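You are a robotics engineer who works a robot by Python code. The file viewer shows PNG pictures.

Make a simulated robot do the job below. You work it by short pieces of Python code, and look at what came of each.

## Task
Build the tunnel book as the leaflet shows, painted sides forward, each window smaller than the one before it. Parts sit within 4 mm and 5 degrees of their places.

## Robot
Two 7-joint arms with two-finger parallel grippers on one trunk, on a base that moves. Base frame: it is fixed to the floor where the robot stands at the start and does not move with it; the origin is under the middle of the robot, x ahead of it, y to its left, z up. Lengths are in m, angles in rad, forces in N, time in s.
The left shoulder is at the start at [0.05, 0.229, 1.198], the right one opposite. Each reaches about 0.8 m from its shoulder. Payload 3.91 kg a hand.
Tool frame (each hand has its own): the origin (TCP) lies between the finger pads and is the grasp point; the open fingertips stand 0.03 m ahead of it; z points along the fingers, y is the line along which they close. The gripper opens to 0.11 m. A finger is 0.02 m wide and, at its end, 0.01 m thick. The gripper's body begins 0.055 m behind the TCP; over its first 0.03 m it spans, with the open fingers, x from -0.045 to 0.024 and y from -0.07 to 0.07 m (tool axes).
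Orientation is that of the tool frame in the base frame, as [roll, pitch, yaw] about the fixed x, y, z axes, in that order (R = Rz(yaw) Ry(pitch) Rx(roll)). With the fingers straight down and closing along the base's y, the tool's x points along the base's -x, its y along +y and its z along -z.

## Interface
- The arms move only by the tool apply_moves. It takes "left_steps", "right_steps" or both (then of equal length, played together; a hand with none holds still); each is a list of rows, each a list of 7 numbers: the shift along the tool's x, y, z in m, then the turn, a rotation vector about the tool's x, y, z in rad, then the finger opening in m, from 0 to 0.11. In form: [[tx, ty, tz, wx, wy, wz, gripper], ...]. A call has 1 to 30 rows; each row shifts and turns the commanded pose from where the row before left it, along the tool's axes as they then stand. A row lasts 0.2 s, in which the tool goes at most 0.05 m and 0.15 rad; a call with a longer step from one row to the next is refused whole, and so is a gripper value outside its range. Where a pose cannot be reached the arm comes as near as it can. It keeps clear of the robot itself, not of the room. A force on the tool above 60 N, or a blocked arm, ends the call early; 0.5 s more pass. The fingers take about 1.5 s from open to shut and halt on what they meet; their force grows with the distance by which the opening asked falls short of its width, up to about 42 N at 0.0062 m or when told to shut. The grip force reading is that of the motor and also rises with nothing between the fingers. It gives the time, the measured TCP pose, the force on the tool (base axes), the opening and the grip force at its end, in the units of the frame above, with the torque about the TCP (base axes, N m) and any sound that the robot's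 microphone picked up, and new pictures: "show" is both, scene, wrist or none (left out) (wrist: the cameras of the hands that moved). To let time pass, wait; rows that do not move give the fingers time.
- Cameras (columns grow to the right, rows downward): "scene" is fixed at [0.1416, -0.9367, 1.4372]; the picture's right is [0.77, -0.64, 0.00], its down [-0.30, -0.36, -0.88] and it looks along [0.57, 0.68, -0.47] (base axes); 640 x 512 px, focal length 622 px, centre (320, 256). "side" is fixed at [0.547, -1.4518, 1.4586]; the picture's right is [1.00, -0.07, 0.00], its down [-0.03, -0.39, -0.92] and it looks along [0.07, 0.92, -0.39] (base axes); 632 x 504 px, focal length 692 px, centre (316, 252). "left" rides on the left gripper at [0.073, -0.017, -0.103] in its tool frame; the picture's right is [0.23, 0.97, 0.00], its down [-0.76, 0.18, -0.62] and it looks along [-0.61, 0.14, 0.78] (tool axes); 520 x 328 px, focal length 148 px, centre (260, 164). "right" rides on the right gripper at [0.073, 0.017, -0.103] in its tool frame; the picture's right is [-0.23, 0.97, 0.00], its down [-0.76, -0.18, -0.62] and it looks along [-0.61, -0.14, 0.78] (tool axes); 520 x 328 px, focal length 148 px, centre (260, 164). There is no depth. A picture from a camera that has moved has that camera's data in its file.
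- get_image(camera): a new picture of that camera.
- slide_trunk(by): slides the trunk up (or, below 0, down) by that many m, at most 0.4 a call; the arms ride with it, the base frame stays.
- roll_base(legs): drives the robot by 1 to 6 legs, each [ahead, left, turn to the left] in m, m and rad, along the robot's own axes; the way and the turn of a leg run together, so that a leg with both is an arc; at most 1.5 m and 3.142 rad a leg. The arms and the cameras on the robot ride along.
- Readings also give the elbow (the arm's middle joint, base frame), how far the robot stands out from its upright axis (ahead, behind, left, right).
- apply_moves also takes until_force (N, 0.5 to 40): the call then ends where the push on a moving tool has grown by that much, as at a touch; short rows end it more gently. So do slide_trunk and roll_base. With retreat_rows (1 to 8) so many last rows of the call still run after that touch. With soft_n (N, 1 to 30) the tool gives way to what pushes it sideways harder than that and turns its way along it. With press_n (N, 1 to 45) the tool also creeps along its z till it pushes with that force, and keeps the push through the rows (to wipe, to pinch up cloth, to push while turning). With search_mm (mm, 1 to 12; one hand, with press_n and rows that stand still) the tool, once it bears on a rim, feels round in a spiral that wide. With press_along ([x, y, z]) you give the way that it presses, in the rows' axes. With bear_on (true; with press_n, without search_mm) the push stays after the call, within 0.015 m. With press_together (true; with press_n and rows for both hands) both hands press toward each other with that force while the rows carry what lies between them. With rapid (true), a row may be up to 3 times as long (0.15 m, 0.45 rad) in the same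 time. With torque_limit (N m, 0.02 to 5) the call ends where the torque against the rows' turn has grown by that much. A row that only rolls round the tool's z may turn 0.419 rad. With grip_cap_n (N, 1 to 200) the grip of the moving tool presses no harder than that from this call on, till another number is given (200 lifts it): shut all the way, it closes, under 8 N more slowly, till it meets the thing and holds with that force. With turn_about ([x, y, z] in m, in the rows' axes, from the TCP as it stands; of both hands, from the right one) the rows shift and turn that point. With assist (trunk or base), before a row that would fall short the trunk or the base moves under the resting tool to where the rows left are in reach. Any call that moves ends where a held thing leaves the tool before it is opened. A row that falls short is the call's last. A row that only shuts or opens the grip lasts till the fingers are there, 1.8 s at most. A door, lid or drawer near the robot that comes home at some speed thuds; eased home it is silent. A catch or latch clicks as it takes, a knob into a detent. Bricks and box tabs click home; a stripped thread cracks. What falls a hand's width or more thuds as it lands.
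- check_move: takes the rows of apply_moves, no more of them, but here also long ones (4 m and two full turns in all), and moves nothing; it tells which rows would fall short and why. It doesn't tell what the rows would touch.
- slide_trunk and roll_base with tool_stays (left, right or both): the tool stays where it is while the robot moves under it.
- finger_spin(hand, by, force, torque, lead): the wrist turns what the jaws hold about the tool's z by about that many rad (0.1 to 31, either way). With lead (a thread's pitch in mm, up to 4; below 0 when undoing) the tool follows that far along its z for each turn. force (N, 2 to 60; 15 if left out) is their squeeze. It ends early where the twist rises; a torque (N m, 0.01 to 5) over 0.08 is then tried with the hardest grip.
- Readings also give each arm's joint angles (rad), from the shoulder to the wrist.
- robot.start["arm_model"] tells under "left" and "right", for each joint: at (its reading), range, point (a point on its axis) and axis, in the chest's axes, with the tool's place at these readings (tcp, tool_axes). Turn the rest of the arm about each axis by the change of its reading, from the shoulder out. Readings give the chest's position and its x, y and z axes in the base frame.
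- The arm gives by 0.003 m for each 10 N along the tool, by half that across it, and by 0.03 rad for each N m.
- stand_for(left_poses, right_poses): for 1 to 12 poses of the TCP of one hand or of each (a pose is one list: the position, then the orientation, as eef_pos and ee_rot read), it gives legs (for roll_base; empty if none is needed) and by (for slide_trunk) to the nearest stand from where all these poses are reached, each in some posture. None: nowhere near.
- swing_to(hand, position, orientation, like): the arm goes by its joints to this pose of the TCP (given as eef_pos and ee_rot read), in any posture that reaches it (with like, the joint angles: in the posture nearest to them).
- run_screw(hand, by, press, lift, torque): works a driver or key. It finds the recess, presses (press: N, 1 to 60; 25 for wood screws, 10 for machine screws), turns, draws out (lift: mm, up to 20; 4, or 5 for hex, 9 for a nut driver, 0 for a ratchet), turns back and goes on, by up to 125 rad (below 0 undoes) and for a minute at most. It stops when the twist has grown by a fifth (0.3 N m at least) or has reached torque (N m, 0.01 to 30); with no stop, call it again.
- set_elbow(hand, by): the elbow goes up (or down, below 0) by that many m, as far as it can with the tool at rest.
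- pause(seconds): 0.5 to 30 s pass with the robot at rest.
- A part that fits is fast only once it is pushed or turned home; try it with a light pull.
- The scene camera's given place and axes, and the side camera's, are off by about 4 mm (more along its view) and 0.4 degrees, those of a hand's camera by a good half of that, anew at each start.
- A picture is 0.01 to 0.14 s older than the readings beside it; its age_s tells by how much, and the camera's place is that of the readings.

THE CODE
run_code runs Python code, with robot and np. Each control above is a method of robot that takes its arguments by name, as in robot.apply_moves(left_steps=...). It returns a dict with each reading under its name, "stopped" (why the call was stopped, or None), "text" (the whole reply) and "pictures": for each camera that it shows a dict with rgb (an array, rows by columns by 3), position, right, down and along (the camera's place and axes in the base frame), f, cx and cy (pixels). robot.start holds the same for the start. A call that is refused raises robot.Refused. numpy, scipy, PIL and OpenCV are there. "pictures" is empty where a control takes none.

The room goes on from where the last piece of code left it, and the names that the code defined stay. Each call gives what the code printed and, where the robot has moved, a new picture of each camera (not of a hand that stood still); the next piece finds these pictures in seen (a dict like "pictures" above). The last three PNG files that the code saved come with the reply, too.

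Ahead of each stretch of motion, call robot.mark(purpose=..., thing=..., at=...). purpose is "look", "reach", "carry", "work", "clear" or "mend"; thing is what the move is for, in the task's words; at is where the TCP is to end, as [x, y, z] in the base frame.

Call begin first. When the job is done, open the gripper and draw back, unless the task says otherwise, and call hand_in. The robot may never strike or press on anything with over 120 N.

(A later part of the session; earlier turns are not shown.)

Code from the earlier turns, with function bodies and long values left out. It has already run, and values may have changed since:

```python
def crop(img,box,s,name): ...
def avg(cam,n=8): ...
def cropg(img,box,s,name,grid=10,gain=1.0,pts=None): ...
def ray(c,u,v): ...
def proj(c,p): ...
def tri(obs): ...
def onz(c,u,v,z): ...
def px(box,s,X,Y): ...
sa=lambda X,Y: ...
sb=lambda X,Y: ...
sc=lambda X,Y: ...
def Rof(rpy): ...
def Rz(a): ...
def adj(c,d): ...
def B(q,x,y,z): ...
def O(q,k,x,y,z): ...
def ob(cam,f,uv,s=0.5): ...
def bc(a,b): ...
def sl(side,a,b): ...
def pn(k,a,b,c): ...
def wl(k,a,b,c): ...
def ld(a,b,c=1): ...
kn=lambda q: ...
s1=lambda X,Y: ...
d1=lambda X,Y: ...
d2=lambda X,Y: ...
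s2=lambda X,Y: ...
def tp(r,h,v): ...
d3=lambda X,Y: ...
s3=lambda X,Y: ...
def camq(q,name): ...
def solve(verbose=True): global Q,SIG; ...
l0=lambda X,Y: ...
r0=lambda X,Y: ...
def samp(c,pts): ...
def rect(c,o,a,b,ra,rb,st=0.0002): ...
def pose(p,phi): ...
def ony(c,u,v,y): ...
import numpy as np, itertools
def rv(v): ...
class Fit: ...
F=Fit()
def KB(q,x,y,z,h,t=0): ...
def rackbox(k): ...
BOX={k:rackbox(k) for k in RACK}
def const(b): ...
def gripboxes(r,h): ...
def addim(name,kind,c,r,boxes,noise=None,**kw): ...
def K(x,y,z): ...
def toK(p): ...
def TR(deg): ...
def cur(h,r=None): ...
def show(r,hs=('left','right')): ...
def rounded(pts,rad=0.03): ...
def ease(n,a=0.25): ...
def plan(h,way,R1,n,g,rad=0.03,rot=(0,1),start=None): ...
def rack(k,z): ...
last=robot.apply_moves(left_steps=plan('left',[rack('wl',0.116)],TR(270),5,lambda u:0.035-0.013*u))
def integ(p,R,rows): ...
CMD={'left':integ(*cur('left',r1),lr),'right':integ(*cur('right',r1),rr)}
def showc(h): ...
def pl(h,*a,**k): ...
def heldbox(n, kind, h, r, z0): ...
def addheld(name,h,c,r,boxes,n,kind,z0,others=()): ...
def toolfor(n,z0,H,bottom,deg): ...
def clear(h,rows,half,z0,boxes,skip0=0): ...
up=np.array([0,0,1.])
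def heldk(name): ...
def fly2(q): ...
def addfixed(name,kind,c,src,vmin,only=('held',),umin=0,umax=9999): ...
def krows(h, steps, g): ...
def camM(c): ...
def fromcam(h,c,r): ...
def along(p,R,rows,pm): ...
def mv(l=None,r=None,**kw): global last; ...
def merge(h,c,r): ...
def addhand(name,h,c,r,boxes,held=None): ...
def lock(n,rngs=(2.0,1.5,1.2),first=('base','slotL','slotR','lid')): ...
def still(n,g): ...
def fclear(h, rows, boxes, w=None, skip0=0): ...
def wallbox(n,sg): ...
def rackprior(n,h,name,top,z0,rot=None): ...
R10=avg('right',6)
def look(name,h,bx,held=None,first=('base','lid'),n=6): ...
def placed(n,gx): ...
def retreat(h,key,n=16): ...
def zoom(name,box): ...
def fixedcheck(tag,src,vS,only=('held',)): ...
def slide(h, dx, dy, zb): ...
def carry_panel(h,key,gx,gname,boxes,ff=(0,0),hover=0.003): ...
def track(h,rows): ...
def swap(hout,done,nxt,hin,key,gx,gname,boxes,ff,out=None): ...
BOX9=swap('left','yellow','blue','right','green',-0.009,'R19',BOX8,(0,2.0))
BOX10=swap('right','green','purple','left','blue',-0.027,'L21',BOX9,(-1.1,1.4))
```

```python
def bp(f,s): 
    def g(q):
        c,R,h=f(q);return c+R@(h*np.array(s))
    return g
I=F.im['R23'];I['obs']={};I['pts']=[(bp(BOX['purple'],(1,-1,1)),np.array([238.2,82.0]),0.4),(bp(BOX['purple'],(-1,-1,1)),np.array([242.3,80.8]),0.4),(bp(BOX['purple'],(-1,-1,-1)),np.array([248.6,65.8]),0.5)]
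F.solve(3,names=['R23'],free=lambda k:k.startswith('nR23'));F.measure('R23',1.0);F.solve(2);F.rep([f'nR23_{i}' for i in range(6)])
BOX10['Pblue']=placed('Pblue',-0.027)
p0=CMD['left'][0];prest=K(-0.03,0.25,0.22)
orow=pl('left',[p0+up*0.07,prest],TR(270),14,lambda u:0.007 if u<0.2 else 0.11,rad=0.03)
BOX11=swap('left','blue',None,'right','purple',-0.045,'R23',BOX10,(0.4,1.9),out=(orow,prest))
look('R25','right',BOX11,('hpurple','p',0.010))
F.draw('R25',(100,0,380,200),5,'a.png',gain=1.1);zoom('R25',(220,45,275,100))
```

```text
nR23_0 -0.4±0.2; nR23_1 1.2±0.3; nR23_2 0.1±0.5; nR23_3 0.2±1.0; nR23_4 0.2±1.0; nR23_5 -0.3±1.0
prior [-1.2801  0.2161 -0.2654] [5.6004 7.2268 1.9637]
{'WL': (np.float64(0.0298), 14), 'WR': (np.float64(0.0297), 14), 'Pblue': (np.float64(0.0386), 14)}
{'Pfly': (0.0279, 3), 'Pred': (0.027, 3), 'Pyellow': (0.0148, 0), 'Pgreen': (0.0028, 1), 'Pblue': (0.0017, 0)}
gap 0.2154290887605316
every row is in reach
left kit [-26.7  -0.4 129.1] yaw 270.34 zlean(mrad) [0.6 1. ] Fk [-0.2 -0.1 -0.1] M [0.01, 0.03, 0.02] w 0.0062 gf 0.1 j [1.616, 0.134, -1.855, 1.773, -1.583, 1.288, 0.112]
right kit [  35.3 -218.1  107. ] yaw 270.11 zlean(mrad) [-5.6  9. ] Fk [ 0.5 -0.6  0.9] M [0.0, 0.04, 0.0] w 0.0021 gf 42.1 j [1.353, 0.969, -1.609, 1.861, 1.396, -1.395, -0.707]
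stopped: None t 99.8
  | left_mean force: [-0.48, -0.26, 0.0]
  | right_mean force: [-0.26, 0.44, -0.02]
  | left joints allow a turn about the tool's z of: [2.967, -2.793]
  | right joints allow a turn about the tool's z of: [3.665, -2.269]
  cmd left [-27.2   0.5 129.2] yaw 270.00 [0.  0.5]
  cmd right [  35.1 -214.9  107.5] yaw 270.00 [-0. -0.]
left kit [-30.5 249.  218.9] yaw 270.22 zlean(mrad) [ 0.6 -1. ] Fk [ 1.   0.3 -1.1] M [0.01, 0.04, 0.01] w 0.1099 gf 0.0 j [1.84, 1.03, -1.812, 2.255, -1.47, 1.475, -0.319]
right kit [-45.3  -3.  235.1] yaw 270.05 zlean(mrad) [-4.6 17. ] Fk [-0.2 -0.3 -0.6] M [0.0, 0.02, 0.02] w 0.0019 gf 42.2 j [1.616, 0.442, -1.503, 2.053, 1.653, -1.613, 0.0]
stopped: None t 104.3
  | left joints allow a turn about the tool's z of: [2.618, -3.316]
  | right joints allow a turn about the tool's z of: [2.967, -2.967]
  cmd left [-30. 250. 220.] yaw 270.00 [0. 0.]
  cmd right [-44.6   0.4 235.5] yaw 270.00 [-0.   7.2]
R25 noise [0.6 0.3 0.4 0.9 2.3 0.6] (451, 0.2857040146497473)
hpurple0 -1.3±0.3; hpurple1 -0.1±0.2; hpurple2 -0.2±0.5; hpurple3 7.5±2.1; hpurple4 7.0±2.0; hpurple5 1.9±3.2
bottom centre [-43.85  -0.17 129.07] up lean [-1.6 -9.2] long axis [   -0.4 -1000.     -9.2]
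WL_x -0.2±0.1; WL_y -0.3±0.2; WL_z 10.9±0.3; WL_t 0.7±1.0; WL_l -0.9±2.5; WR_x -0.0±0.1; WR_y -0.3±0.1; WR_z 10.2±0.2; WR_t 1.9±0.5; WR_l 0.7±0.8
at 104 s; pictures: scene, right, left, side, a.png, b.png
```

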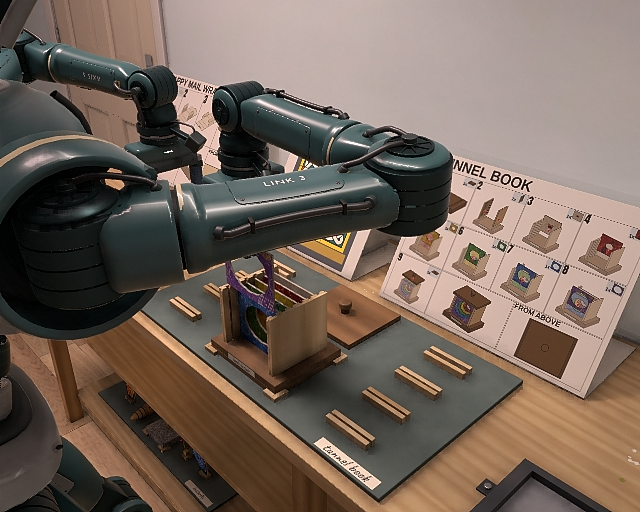

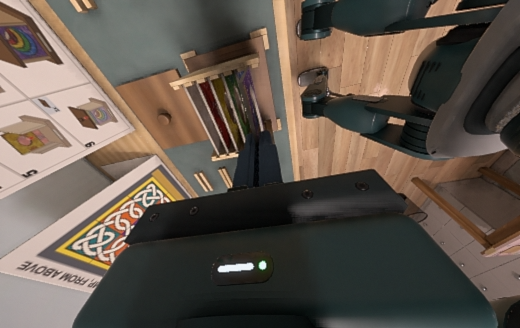

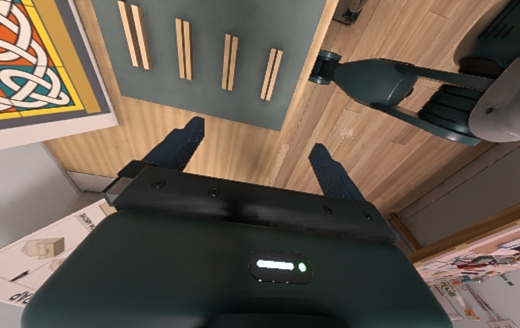

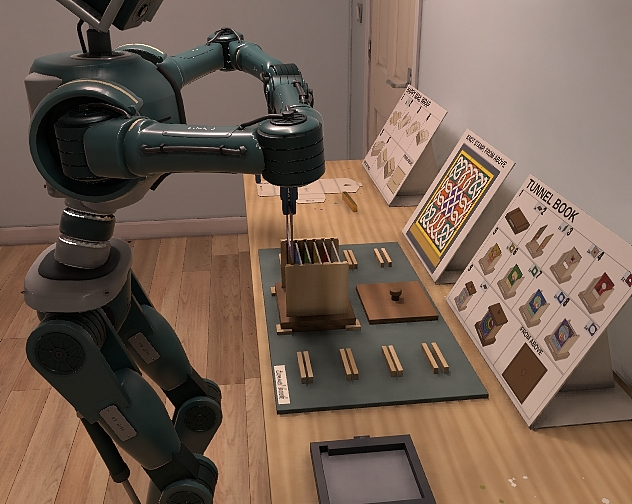

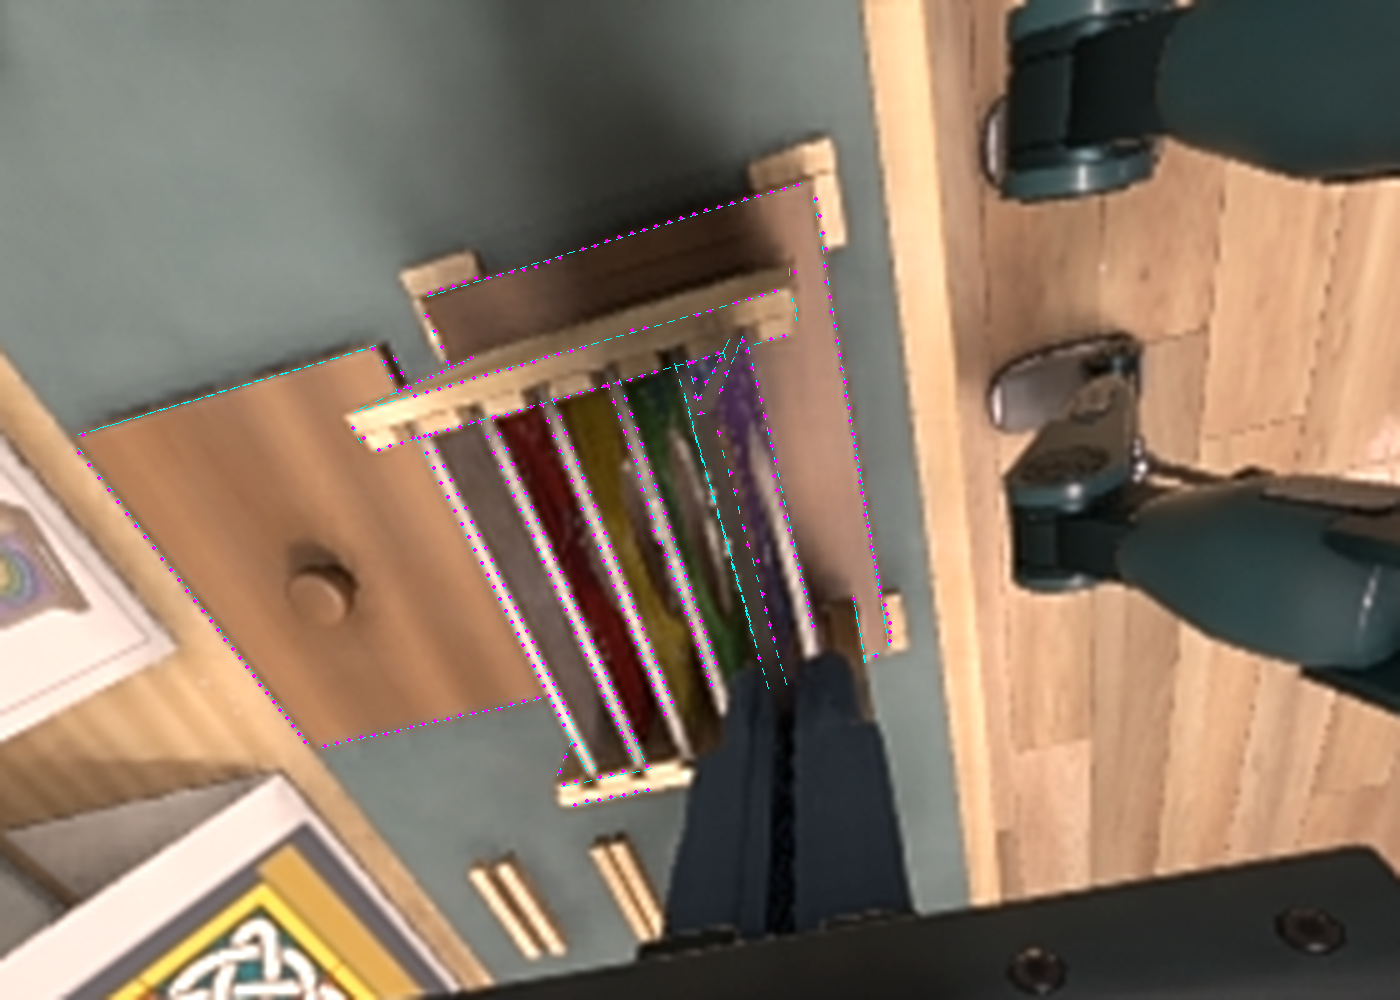

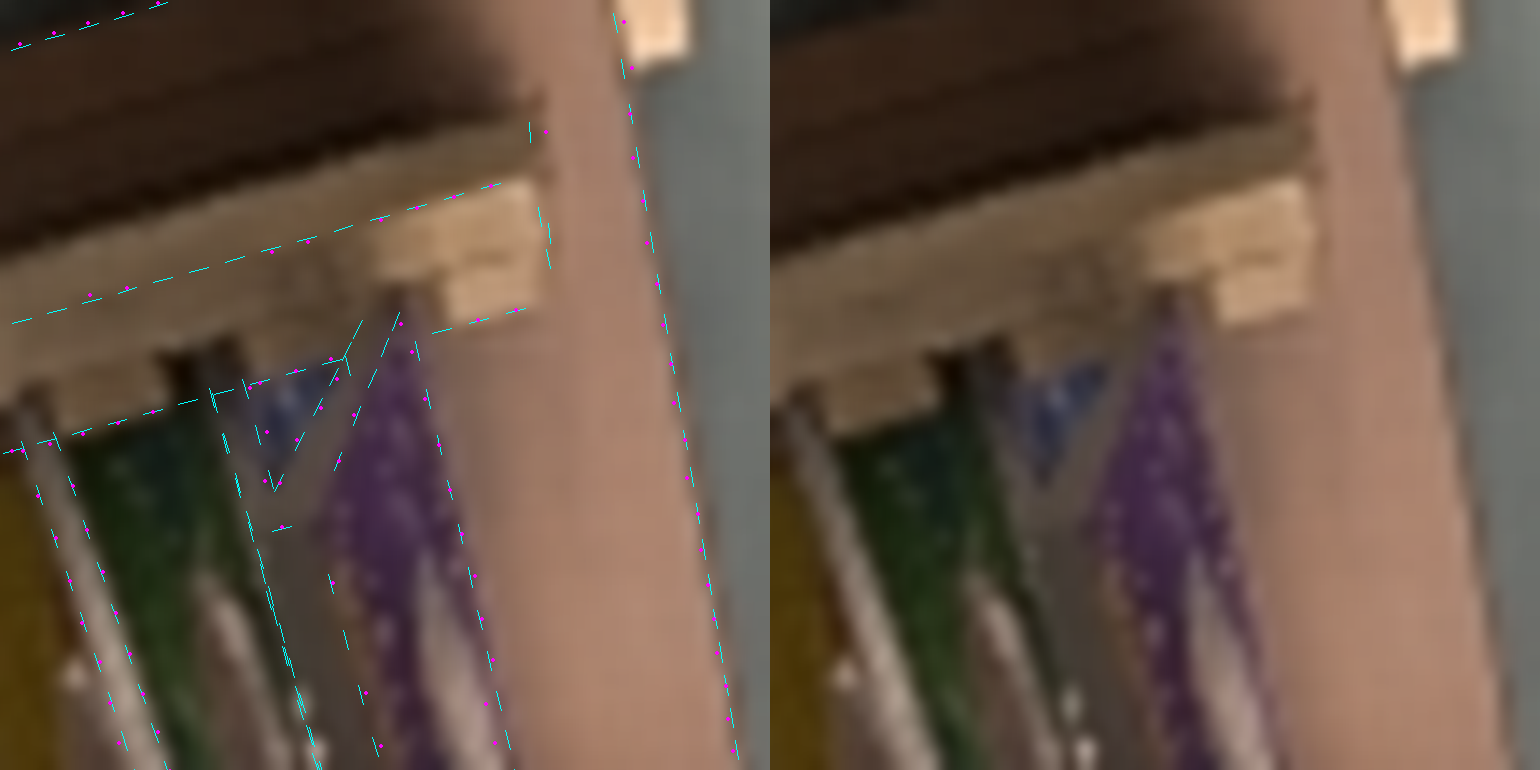

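```python
mv(r=krows('right',[(-0.45,0.45,-0.6,-4.5,0,0),(-0.45,0.45,-0.6,-4.5,0,0)],0.0))
look('R26','right',BOX11,('hpurple','p',0.010))
fixedcheck('S26','R26',263)
zoom('R26',(220,45,275,100));F.draw('S26',(205,245,345,380),8,'a.png')
```

```text
right kit [-45.   -0.3 235.8] yaw 270.10 zlean(mrad) [-2.6  4. ] Fk [ 0.9  0.1 -0.8] M [0.0, -0.01, 0.01] w 0.0019 gf 42.2 j [1.618, 0.429, -1.508, 2.049, 1.651, -1.62, 0.009]
stopped: None t 105.0
  | right joints allow a turn about the tool's z of: [2.967, -2.967]
  cmd right [-45.5   1.3 234.3] yaw 269.99 [ 0.  -1.8]
R26 noise [-0.3 -0.5 -0.3  0.4  2.7  0.6] (458, 0.2465361291790581)
hpurple0 -1.3±0.3; hpurple1 -0.1±0.2; hpurple2 -0.2±0.5; hpurple3 8.7±1.7; hpurple4 7.1±2.0; hpurple5 2.6±2.8
bottom centre [-44.57   0.12 128.36] up lean [-3.7  2.4] long axis [   -0.9 -1000.      2.4]
WL_x -0.3±0.1; WL_y -0.3±0.2; WL_z 10.8±0.3; WL_t 0.4±1.0; WL_l -1.1±2.5; WR_x -0.0±0.1; WR_y -0.3±0.1; WR_z 10.2±0.2; WR_t 1.9±0.5; WR_l 0.9±0.8
bottom centre [-44.66   0.23 128.53] up lean [-3.9  2.4] long axis [    0.2 -1000.      2.4]
at 105 s; pictures: scene, side, b.png, a.png
```

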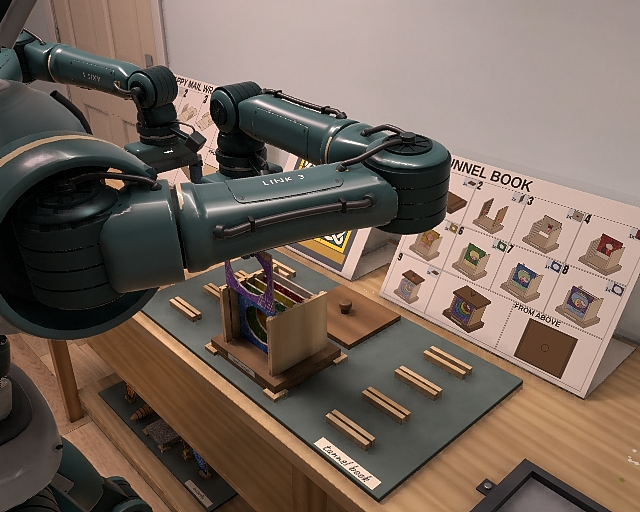

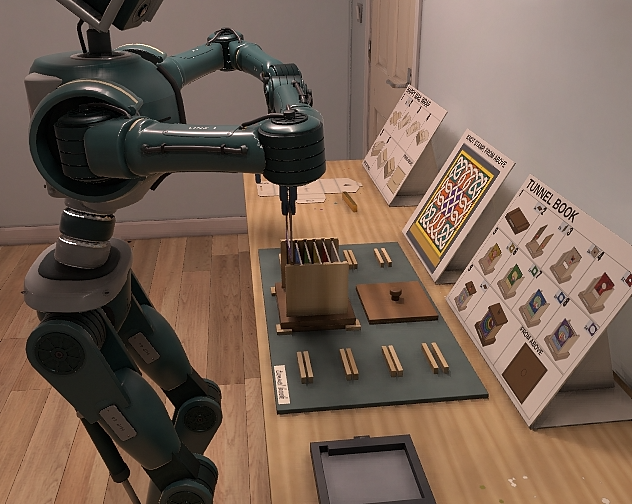

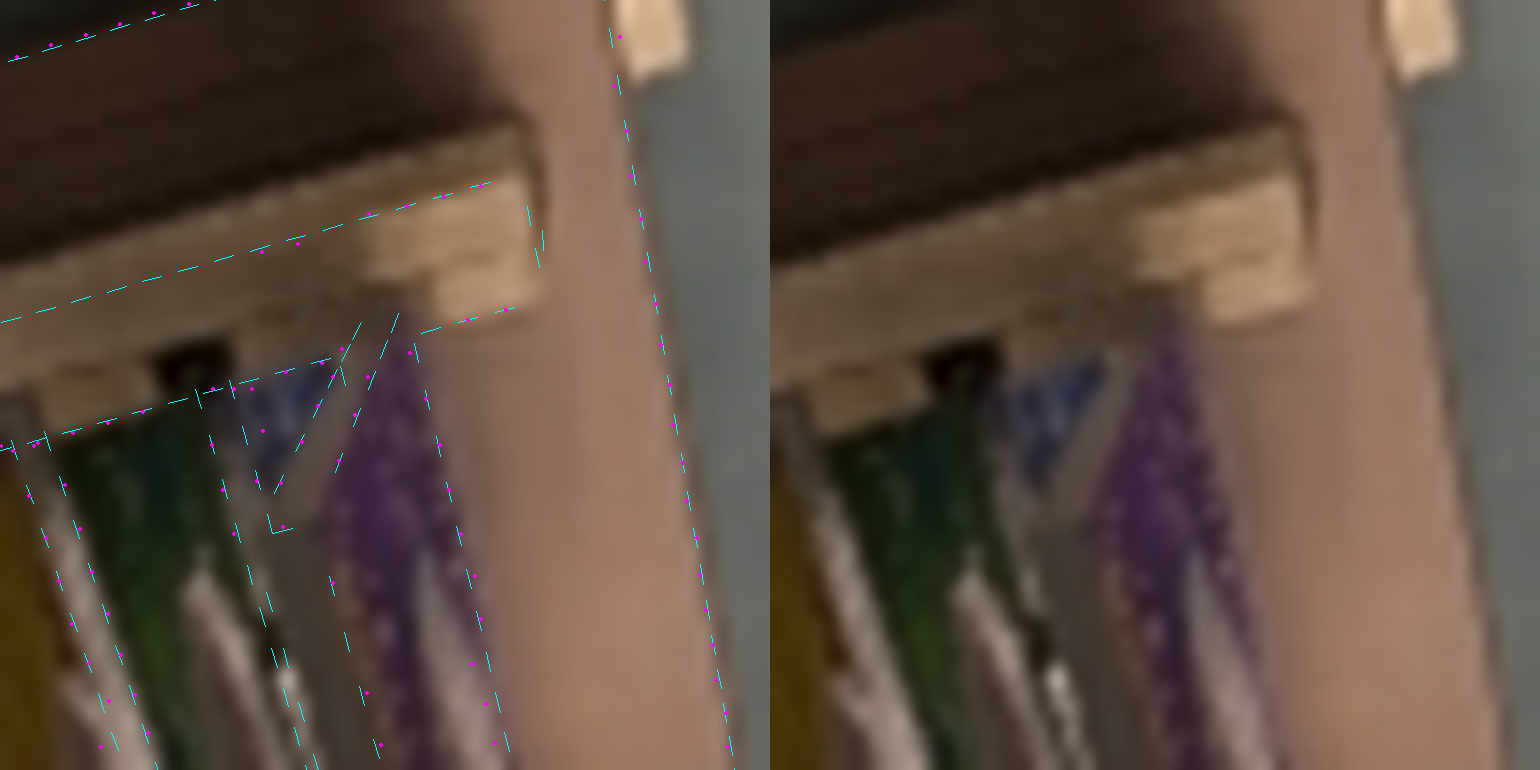

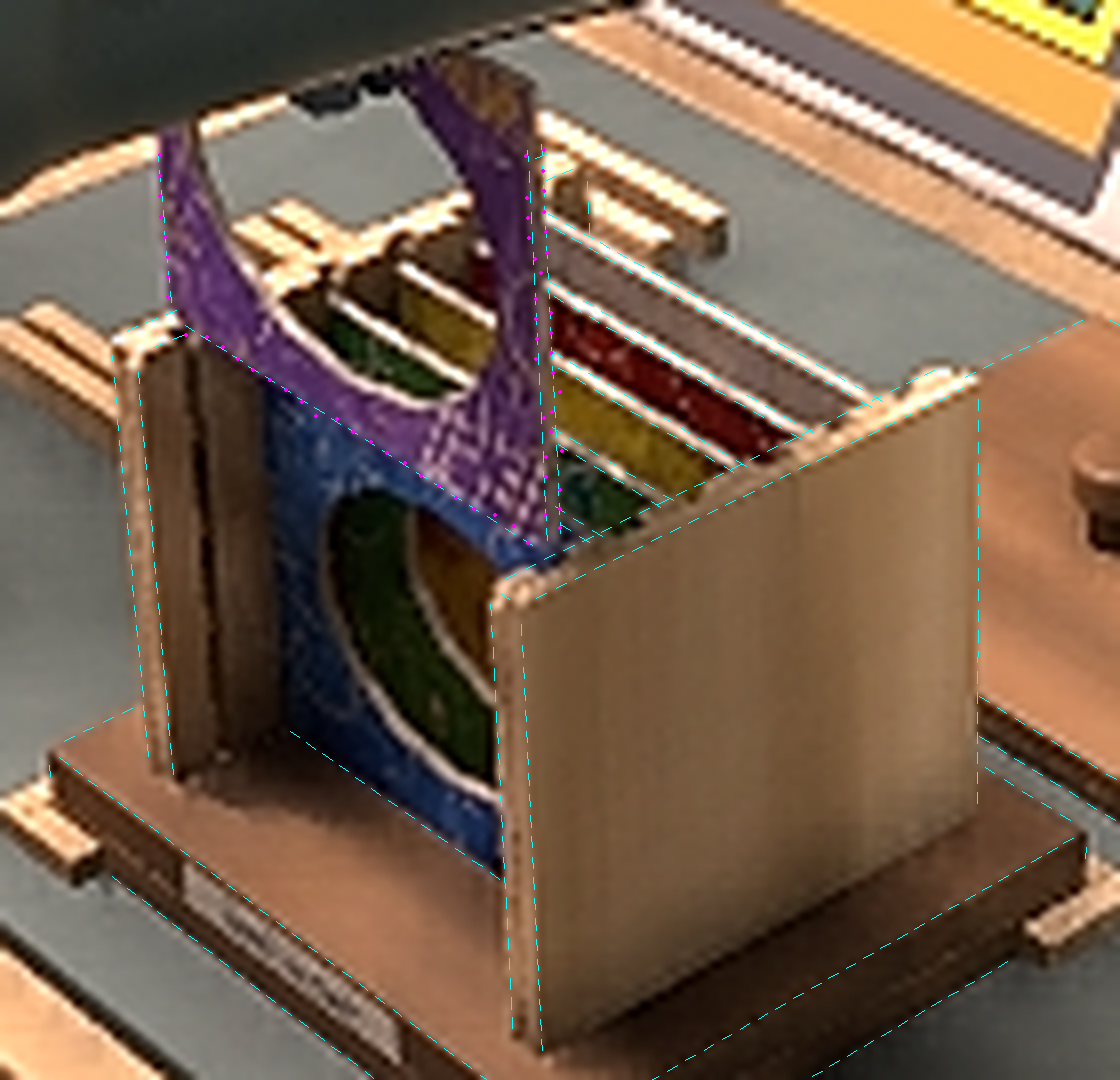

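```python
robot.mark(purpose='carry',thing='purple panel',at=[float(x) for x in K(-0.045,0,0.129)])
mv(r=slide('right',-0.3,-0.55,128.5),until_force=4)
look('R27','right',BOX11,('hpurple','p',0.010),n=4)
F.draw('R27',(60,0,340,200),5,'a.png',gain=1.1)
cropg(R10['rgb'],(275,135,365,180),14,'b.png',gain=2.2)
```

```text
right kit [-46.3  -1.4 129.7] yaw 270.11 zlean(mrad) [-2.6  4. ] Fk [ 2.3 -0.1  0.3] M [0.05, 0.01, -0.02] w 0.0019 gf 42.2 j [1.431, 0.426, -1.689, 2.026, 1.382, -1.463, 0.002]
stopped: stopped in row 28 (right hand): the force on the tool changed by as much as was asked; the commanded pose now lies on the row's line, as far along as the tool got t 111.2
  | right joints allow a turn about the tool's z of: [3.142, -2.967]
  | stopped in row 28 (right hand): the force on the tool changed by as much as was asked; the commanded pose now lies on the row's line, as far along as the tool got
  cmd right [-45.8   0.7 129.7] yaw 270.00 [ 0.  -1.8]
R27 noise [-0.3 -0.6 -0.5  1.9  0.7 -0. ] (574, 0.2536835334432248)
hpurple0 -1.4±0.2; hpurple1 -0.0±0.2; hpurple2 -0.2±0.4; hpurple3 10.3±1.5; hpurple4 6.8±1.9; hpurple5 2.3±2.2
bottom centre [-45.25  -0.46  21.91] up lean [-6.8  0.1] long axis [   -1.2 -1000.      0. ]
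WL_x -0.3±0.1; WL_y -0.3±0.2; WL_z 10.8±0.3; WL_t 0.5±1.0; WL_l -0.8±2.4; WR_x -0.1±0.1; WR_y -0.3±0.1; WR_z 10.3±0.2; WR_t 1.9±0.5; WR_l 1.1±0.7
at 111 s; pictures: scene, right, side, a.png, b.png
```

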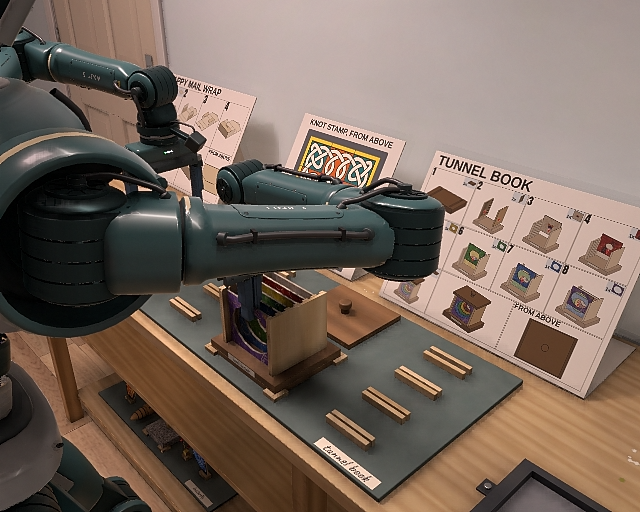

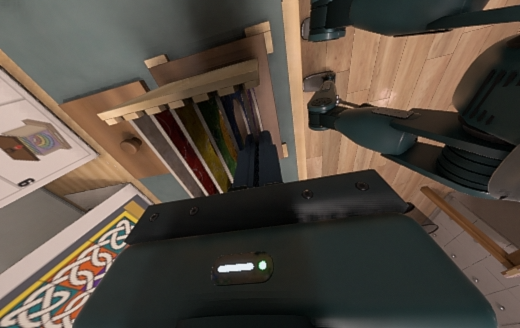

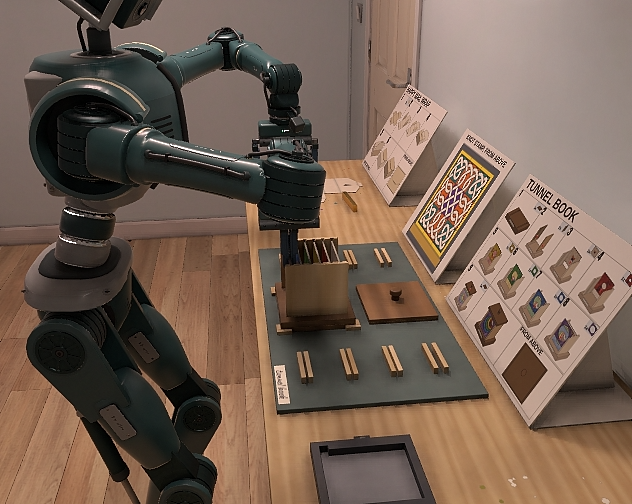

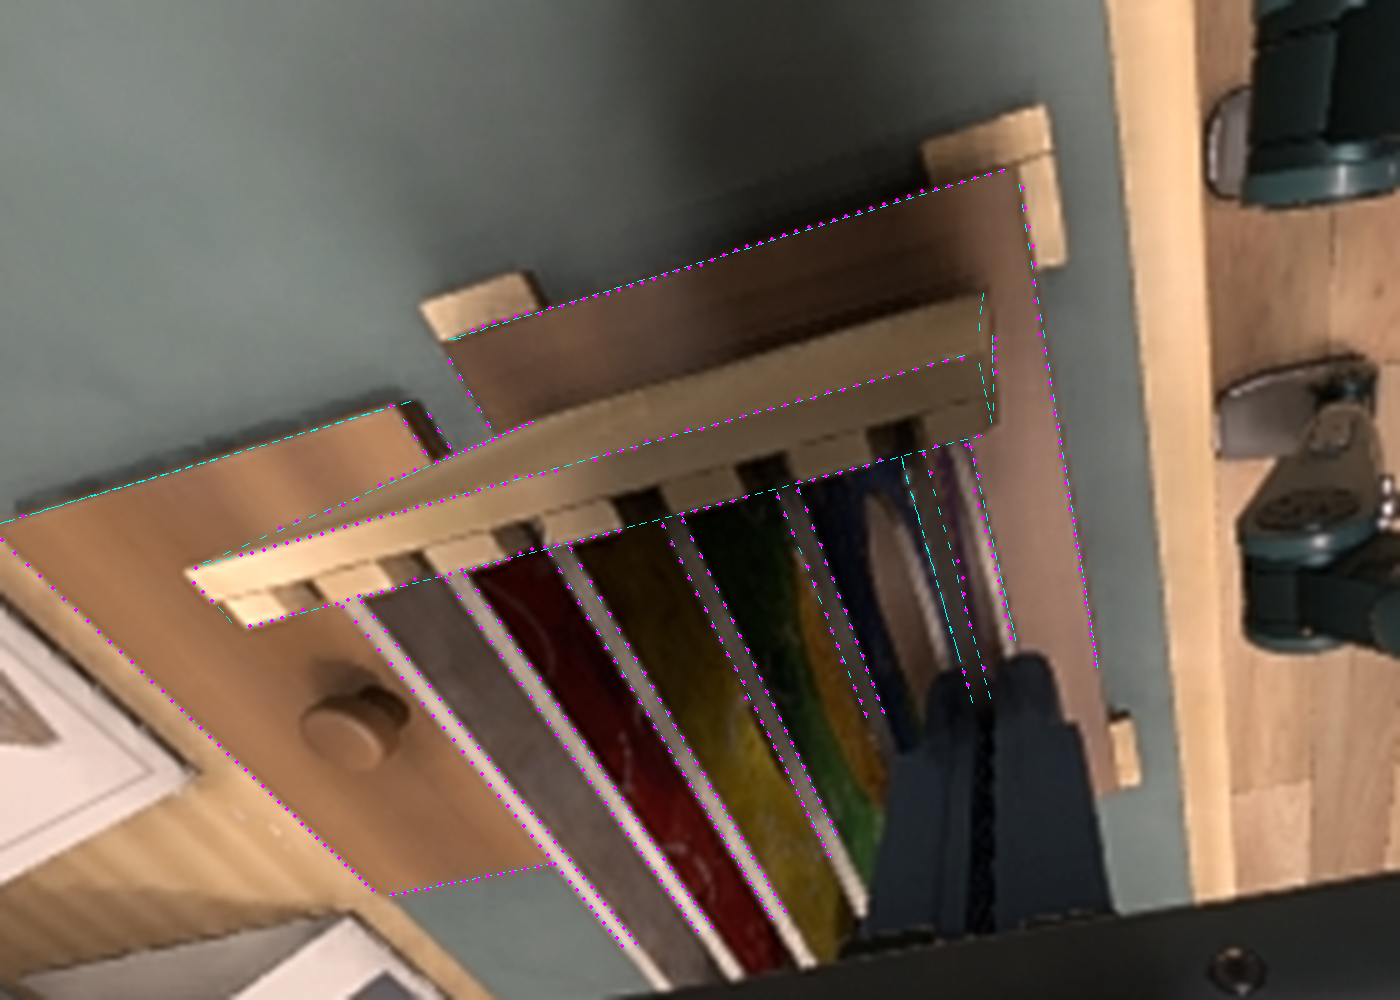

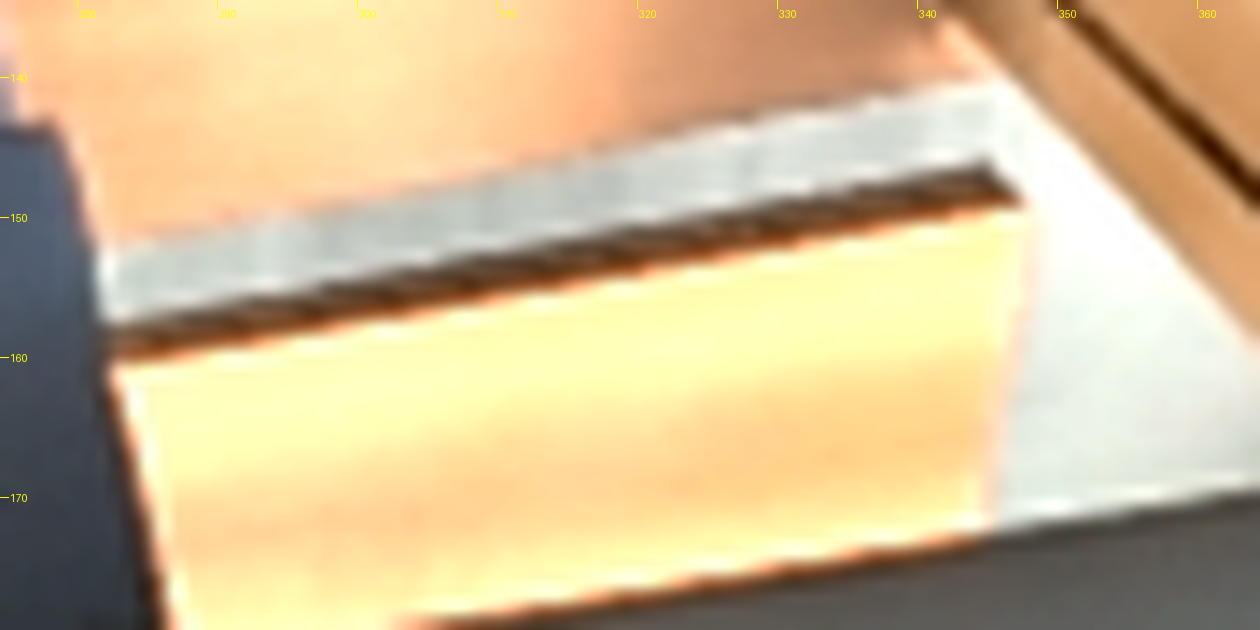

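```python
BOX12=dict(BOX11);BOX12['Ppurple']=placed('Ppurple',-0.045)
q=F.q;F.rep(['lx','lid_x','lid_y','lid_t','lL','lW','lH'])
p0=CMD['right'][0];pk=K(q['lx']+q['lid_x'],q['lid_y']+0.001,0.0445)
rows=pl('right',[p0+up*0.065,K(q['lx'],0.001,0.19),pk],TR(270),19,lambda u:0.007 if u<0.14 else 0.048,rad=[0.025,0.05],rot=(0.15,0.7))
cl=fclear('right',rows,BOX12);print(cl,fclear('right',rows,BOX12,skip0=6))
c=robot.check_move(right_steps=rows)['text'];print(c)
assert 'every row' in c and min([v[0] for k,v in fclear('right',rows,BOX12,skip0=6).items() if k!='lid']+[1])>0.015
robot.mark(purpose='clear',thing='purple panel',at=[float(x) for x in p0+up*0.065])
mv(r=still(1,0.007))
robot.mark(purpose='reach',thing='lid',at=[float(x) for x in pk])
mv(r=rows)
look('R28','right',BOX12,n=4)
F.draw('R28',(80,0,520,220),3,'a.png',gain=1.1)
S28=avg('scene',4);D28=avg('side',4)
cropg(S28['rgb'],(200,255,410,405),7,'b.png',gain=1.3);cropg(D28['rgb'],(265,225,445,340),8,'c.png',gain=1.3)
```

```text
lx 165.0±0.3; lid_x -0.0±0.3; lid_y 0.2±0.1; lid_t 0.7±0.8; lL 134.3±0.1; lW 151.9±0.2; lH 10.6±0.1
{'lid': (0.0039, 18), 'Pyellow': (0.0331, 0), 'Pgreen': (0.0148, 0), 'Pblue': (0.0034, 2), 'Ppurple': (0.0011, 2)} {'lid': (0.0039, 18)}
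every row is in reach
right kit [-47.1  -0.7 129.1] yaw 270.11 zlean(mrad) [-5.6  7. ] Fk [-0.8  0.   0.2] M [0.02, 0.02, 0.04] w 0.0061 gf 0.0 j [1.431, 0.424, -1.689, 2.028, 1.382, -1.464, 0.003]
stopped: None t 111.7
  | left_mean force: [-0.12, 0.04, -0.26]
  | right_mean force: [0.56, 0.01, 0.26]
  | right joints allow a turn about the tool's z of: [3.142, -2.967]
  cmd right [-45.8   0.7 129.6] yaw 270.00 [ 0.  -1.8]
right kit [163.6  -1.   42.6] yaw 270.05 zlean(mrad) [-4.6  7. ] Fk [-0.8 -0.3  1.4] M [0.0, 0.0, -0.01] w 0.0478 gf 0.0 j [1.29, 0.091, -1.644, 0.92, 1.412, -1.321, -0.757]
stopped: None t 115.8
  | right joints allow a turn about the tool's z of: [3.84, -2.094]
  cmd right [165.    1.2  44.5] yaw 270.00 [-0.  0.]
R28 noise [-0.3 -0.  -0.  -0.1  0.  -0.3] (129, 0.10496817778520136)
WL_x -0.3±0.1; WL_y -0.3±0.2; WL_z 10.8±0.3; WL_t 0.5±1.0; WL_l -0.8±2.4; WR_x -0.1±0.1; WR_y -0.3±0.1; WR_z 10.3±0.2; WR_t 1.8±0.5; WR_l 1.1±0.7
at 116 s; pictures: scene, right, side, a.png, b.png, c.png
```

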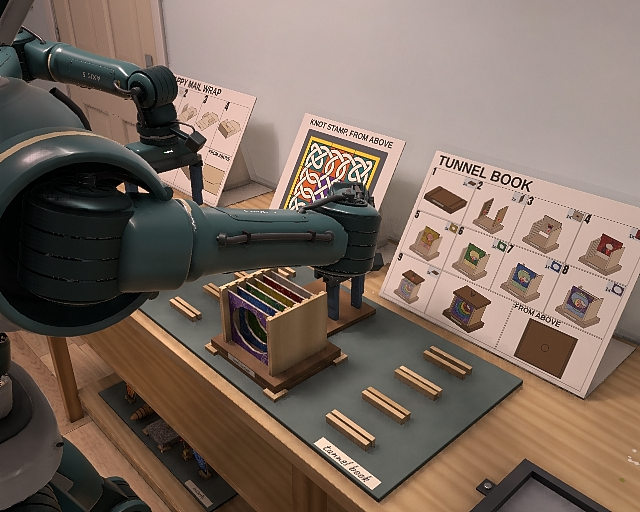

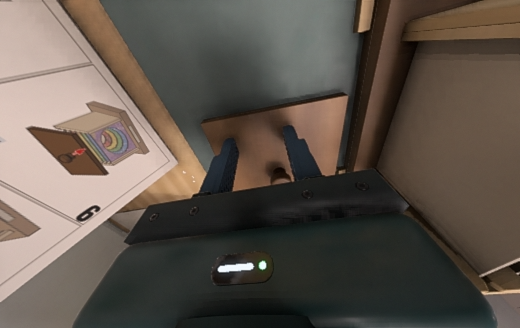

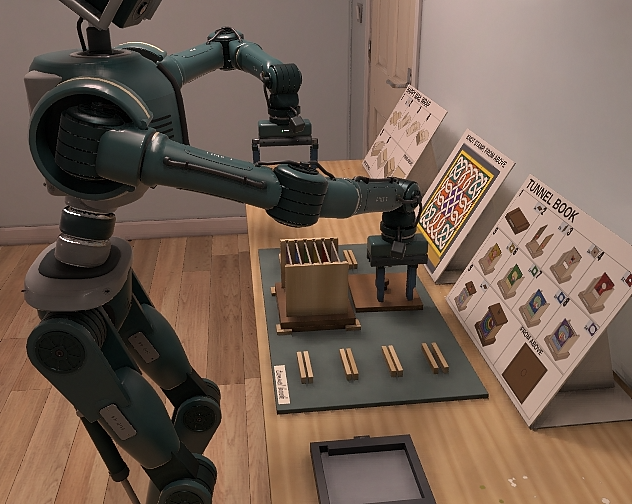

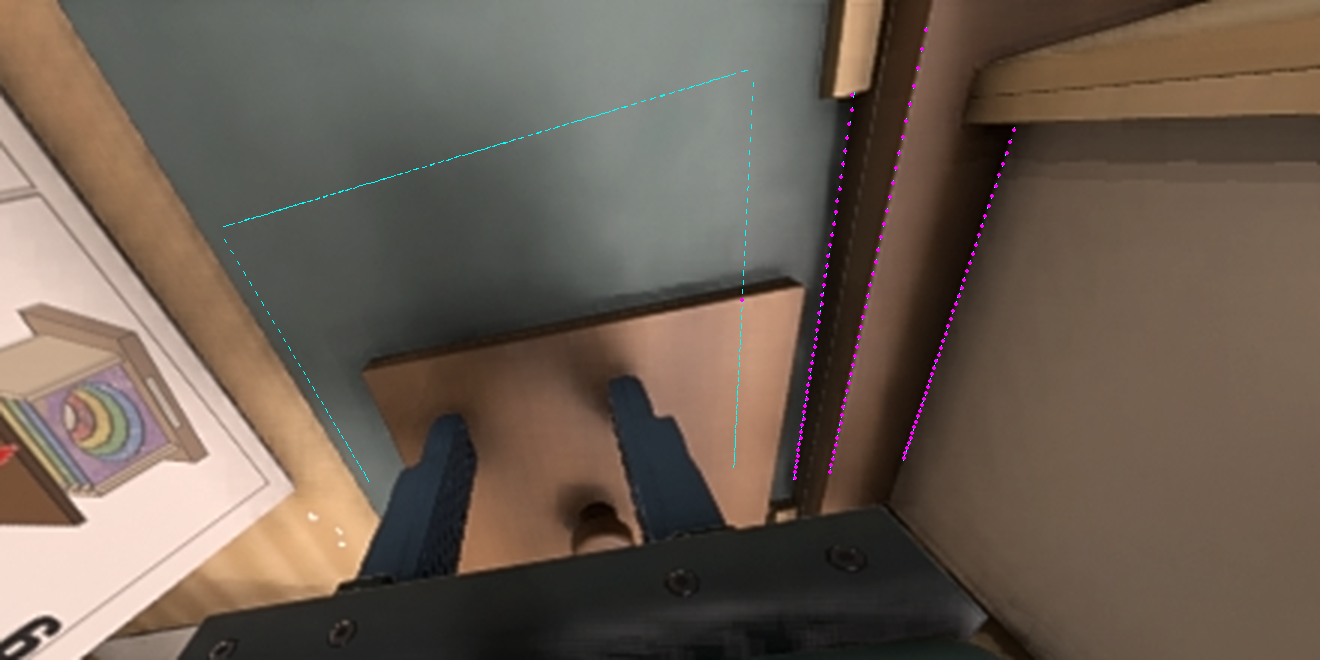

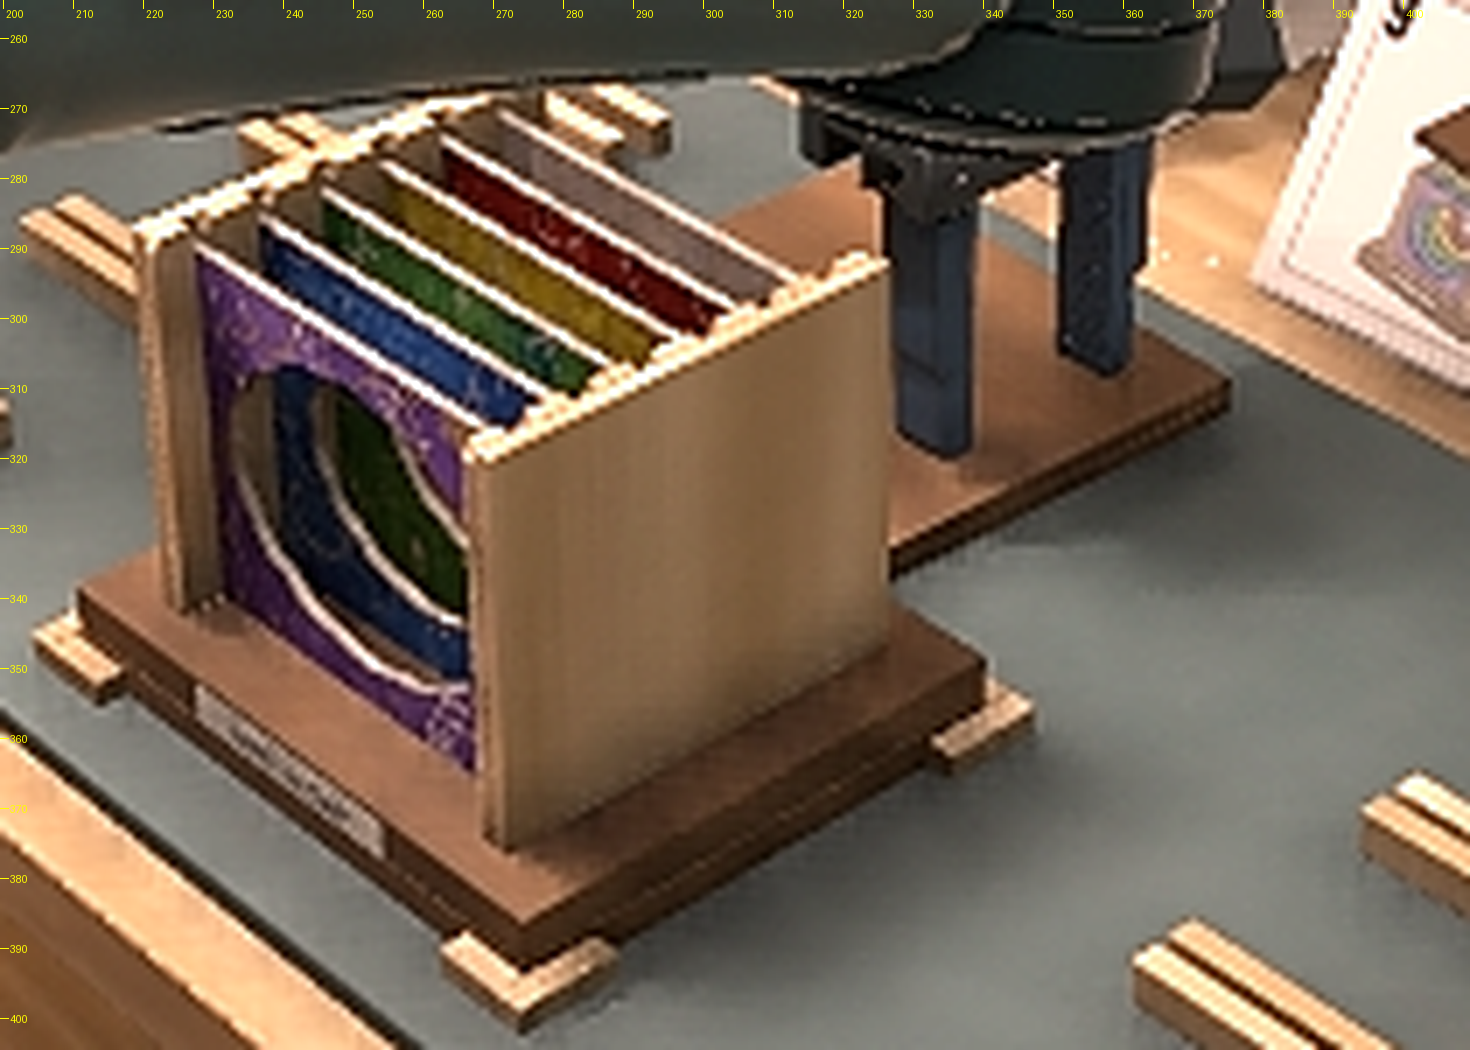

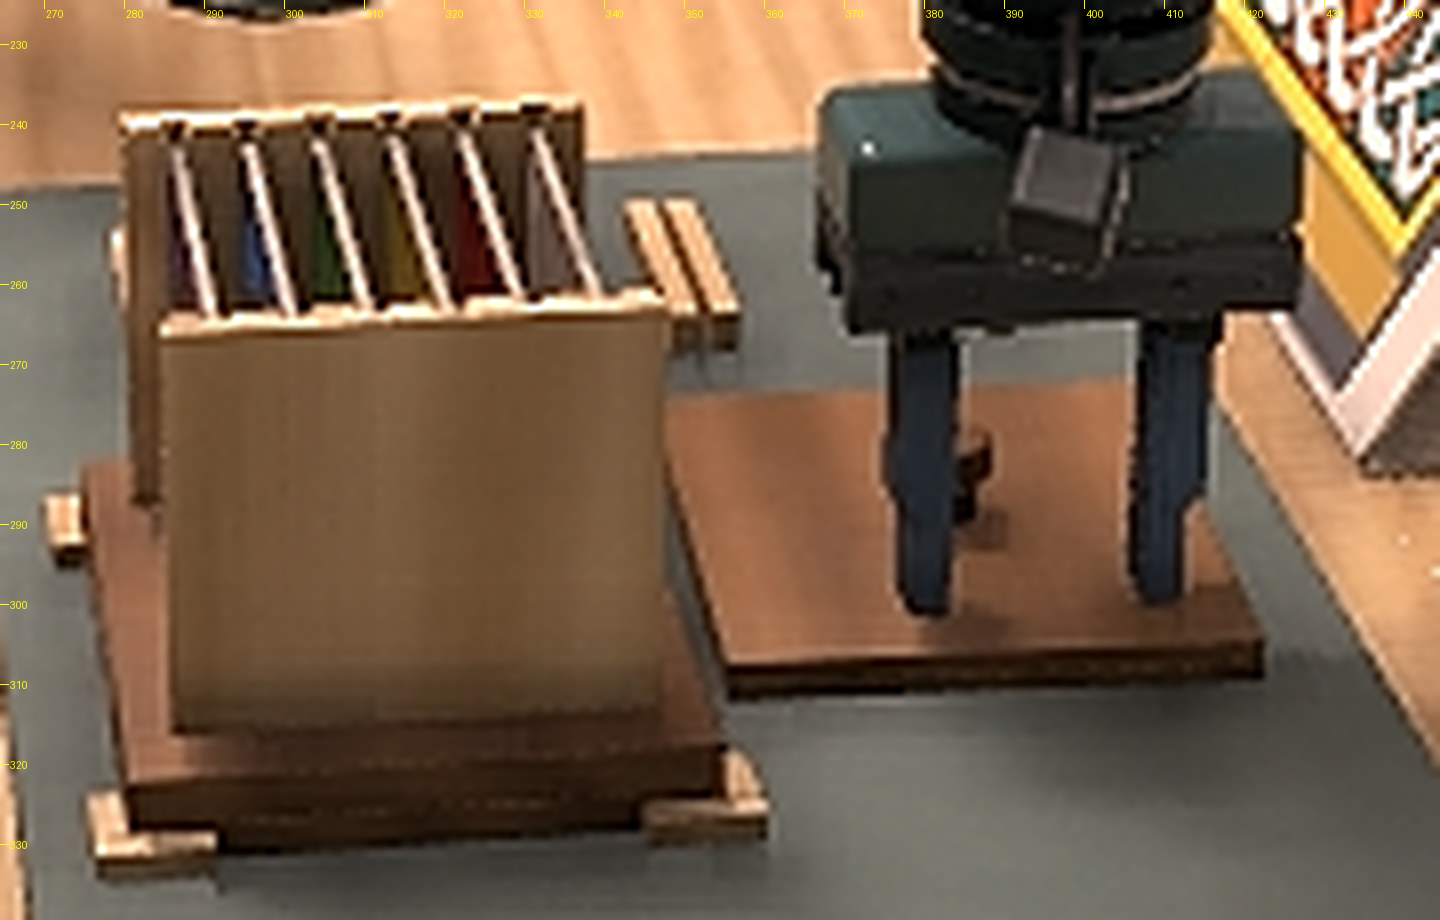

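```python
print(last['text'])
cS=F.cam(F.q,'S0');cD=F.cam(F.q,'D0');cR=F.cam(F.q,'R28');zt=F.q['z0']+F.q['lH']
for c,uv in[(cS,px((200,255),7,1232,377)),(cS,px((200,255),7,857,157)),(cD,px((265,225),8,727,664)),(cD,px((265,225),8,1265,640)),(cR,px((80,0),3,803,287)),(cR,px((80,0),3,362,373))]:
    print(toK(onz(c,*uv,zt))*1000)
```

```text
time_s: 115.8
left_eef_pos: [0.5873, 0.0043, 1.0261]
left_ee_rot: [-3.141, -0.001, -1.52]
left_force: [-0.3, 0.1, 1.0]
left_moment: [0.02, 0.02, 0.0]
left_grip_width: 0.1099
left_grip_force: 0.1
left_joint angles: [1.833, 1.03, -1.817, 2.255, -1.478, 1.47, -0.319]
left_elbow: [0.4611, 0.2787, 1.2421]
right_eef_pos: [0.7931, -0.2363, 0.8498]
right_ee_rot: [3.137, 0.007, -1.523]
right_force: [-0.8, -0.3, 1.4]
right_moment: [0.0, 0.0, -0.01]
right_grip_width: 0.0478
right_grip_force: 0.0
right_joint angles: [1.29, 0.091, -1.644, 0.92, 1.412, -1.321, -0.757]
right_elbow: [0.5898, -0.444, 1.1191]
right joints allow a turn about the tool's z of: [3.84, -2.094]
trunk travel left (down, up): [-0.423, 0.08]
robot x, y, heading: [0.2428, -0.2082, 0.002]
stands out: [0.609, 0.295, 0.547, 0.303]
chest position: [0.242, -0.2079, 1.2048]
chest axes: [[1.0, 0.0036, 0.0001], [-0.0036, 1.0, 0.0], [-0.0001, 0.0, 1.0]]
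[214.5981 -30.6526  10.5553]
[222.0672 122.1605  10.5553]
[ 80.6268 -25.1668  10.5553]
[214.1168 -29.9226  10.5553]
[ 81.2676 -25.8029  10.5553]
[214.3928 -30.7511  10.5553]
at 116 s; pictures: none, as the robot has not moved
```

```python
def lidbox(n,x,y,t):
    F.par(n+'_x',x,0.003);F.par(n+'_y',y,0.003);F.par(n+'_t',t,0.02)
    return lambda q:KB(q,q[n+'_x'],q[n+'_y'],q['lH']/2,[q['lL']/2,q['lW']/2,q['lH']/2],q[n+'_t'])
BOX13=dict(BOX12);BOX13['lid']=lidbox('lid2',0.1505,0.048,-0.0375)
F.im['R28']['boxes']['lid']=BOX13['lid']
addfixed('S28','S',S28,'R28',279,only=('lid',));addfixed('D28','D',D28,'R28',268,only=('lid',))
for rng in(1.5,1.2):
    for n in('R28','S28','D28'): F.measure(n,rng)
    F.solve(2)
F.rep(['lid2_x','lid2_y','lid2_t']);q=F.q
pk=K(q['lid2_x']+0.001,q['lid2_y']+0.001,0.0465)
p0=CMD['right'][0]
rows=pl('right',[K(q['lid2_x']+0.002,0.016,0.051),pk],TR(270),8,0.048,rad=0.015)
c=robot.check_move(right_steps=rows)['text'];print(c,fclear('right',rows,BOX13));assert 'every row' in c
robot.mark(purpose='mend',thing='lid',at=[float(x) for x in pk])
mv(r=rows)
look('R29','right',BOX13,n=4,first=('base','Pfly','lid'));F.rep(['lid2_x','lid2_y','lid2_t'])
F.draw('R29',(120,0,460,220),4,'a.png',gain=1.2)
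```

```text
lid2_x 150.6±0.2; lid2_y 47.7±0.2; lid2_t -39.0±1.5
every row is in reach {'lid': (0.0041, 0)}
right kit [151.2  45.9  45. ] yaw 270.05 zlean(mrad) [-4.6  7. ] Fk [ 0.6 -0.5  0.1] M [0.0, -0.01, -0.04] w 0.0479 gf 0.0 j [1.297, -0.014, -1.667, 0.881, 1.419, -1.325, -0.688]
stopped: None t 117.6
  | right joints allow a turn about the tool's z of: [3.665, -2.269]
  cmd right [151.6  48.7  46.5] yaw 270.00 [-0.  0.]
R29 noise [-0.4 -0.2  0.7 -0.2 -0.1  0.1] (225, 0.19742648145815858)
WL_x -0.2±0.1; WL_y -0.2±0.2; WL_z 10.8±0.3; WL_t 0.8±1.0; WL_l -0.9±2.4; WR_x -0.1±0.1; WR_y -0.3±0.1; WR_z 10.3±0.2; WR_t 1.7±0.5; WR_l 1.1±0.7
lid2_x 150.7±0.1; lid2_y 47.7±0.2; lid2_t -39.3±1.2
at 118 s; pictures: scene, right, side, a.png
```

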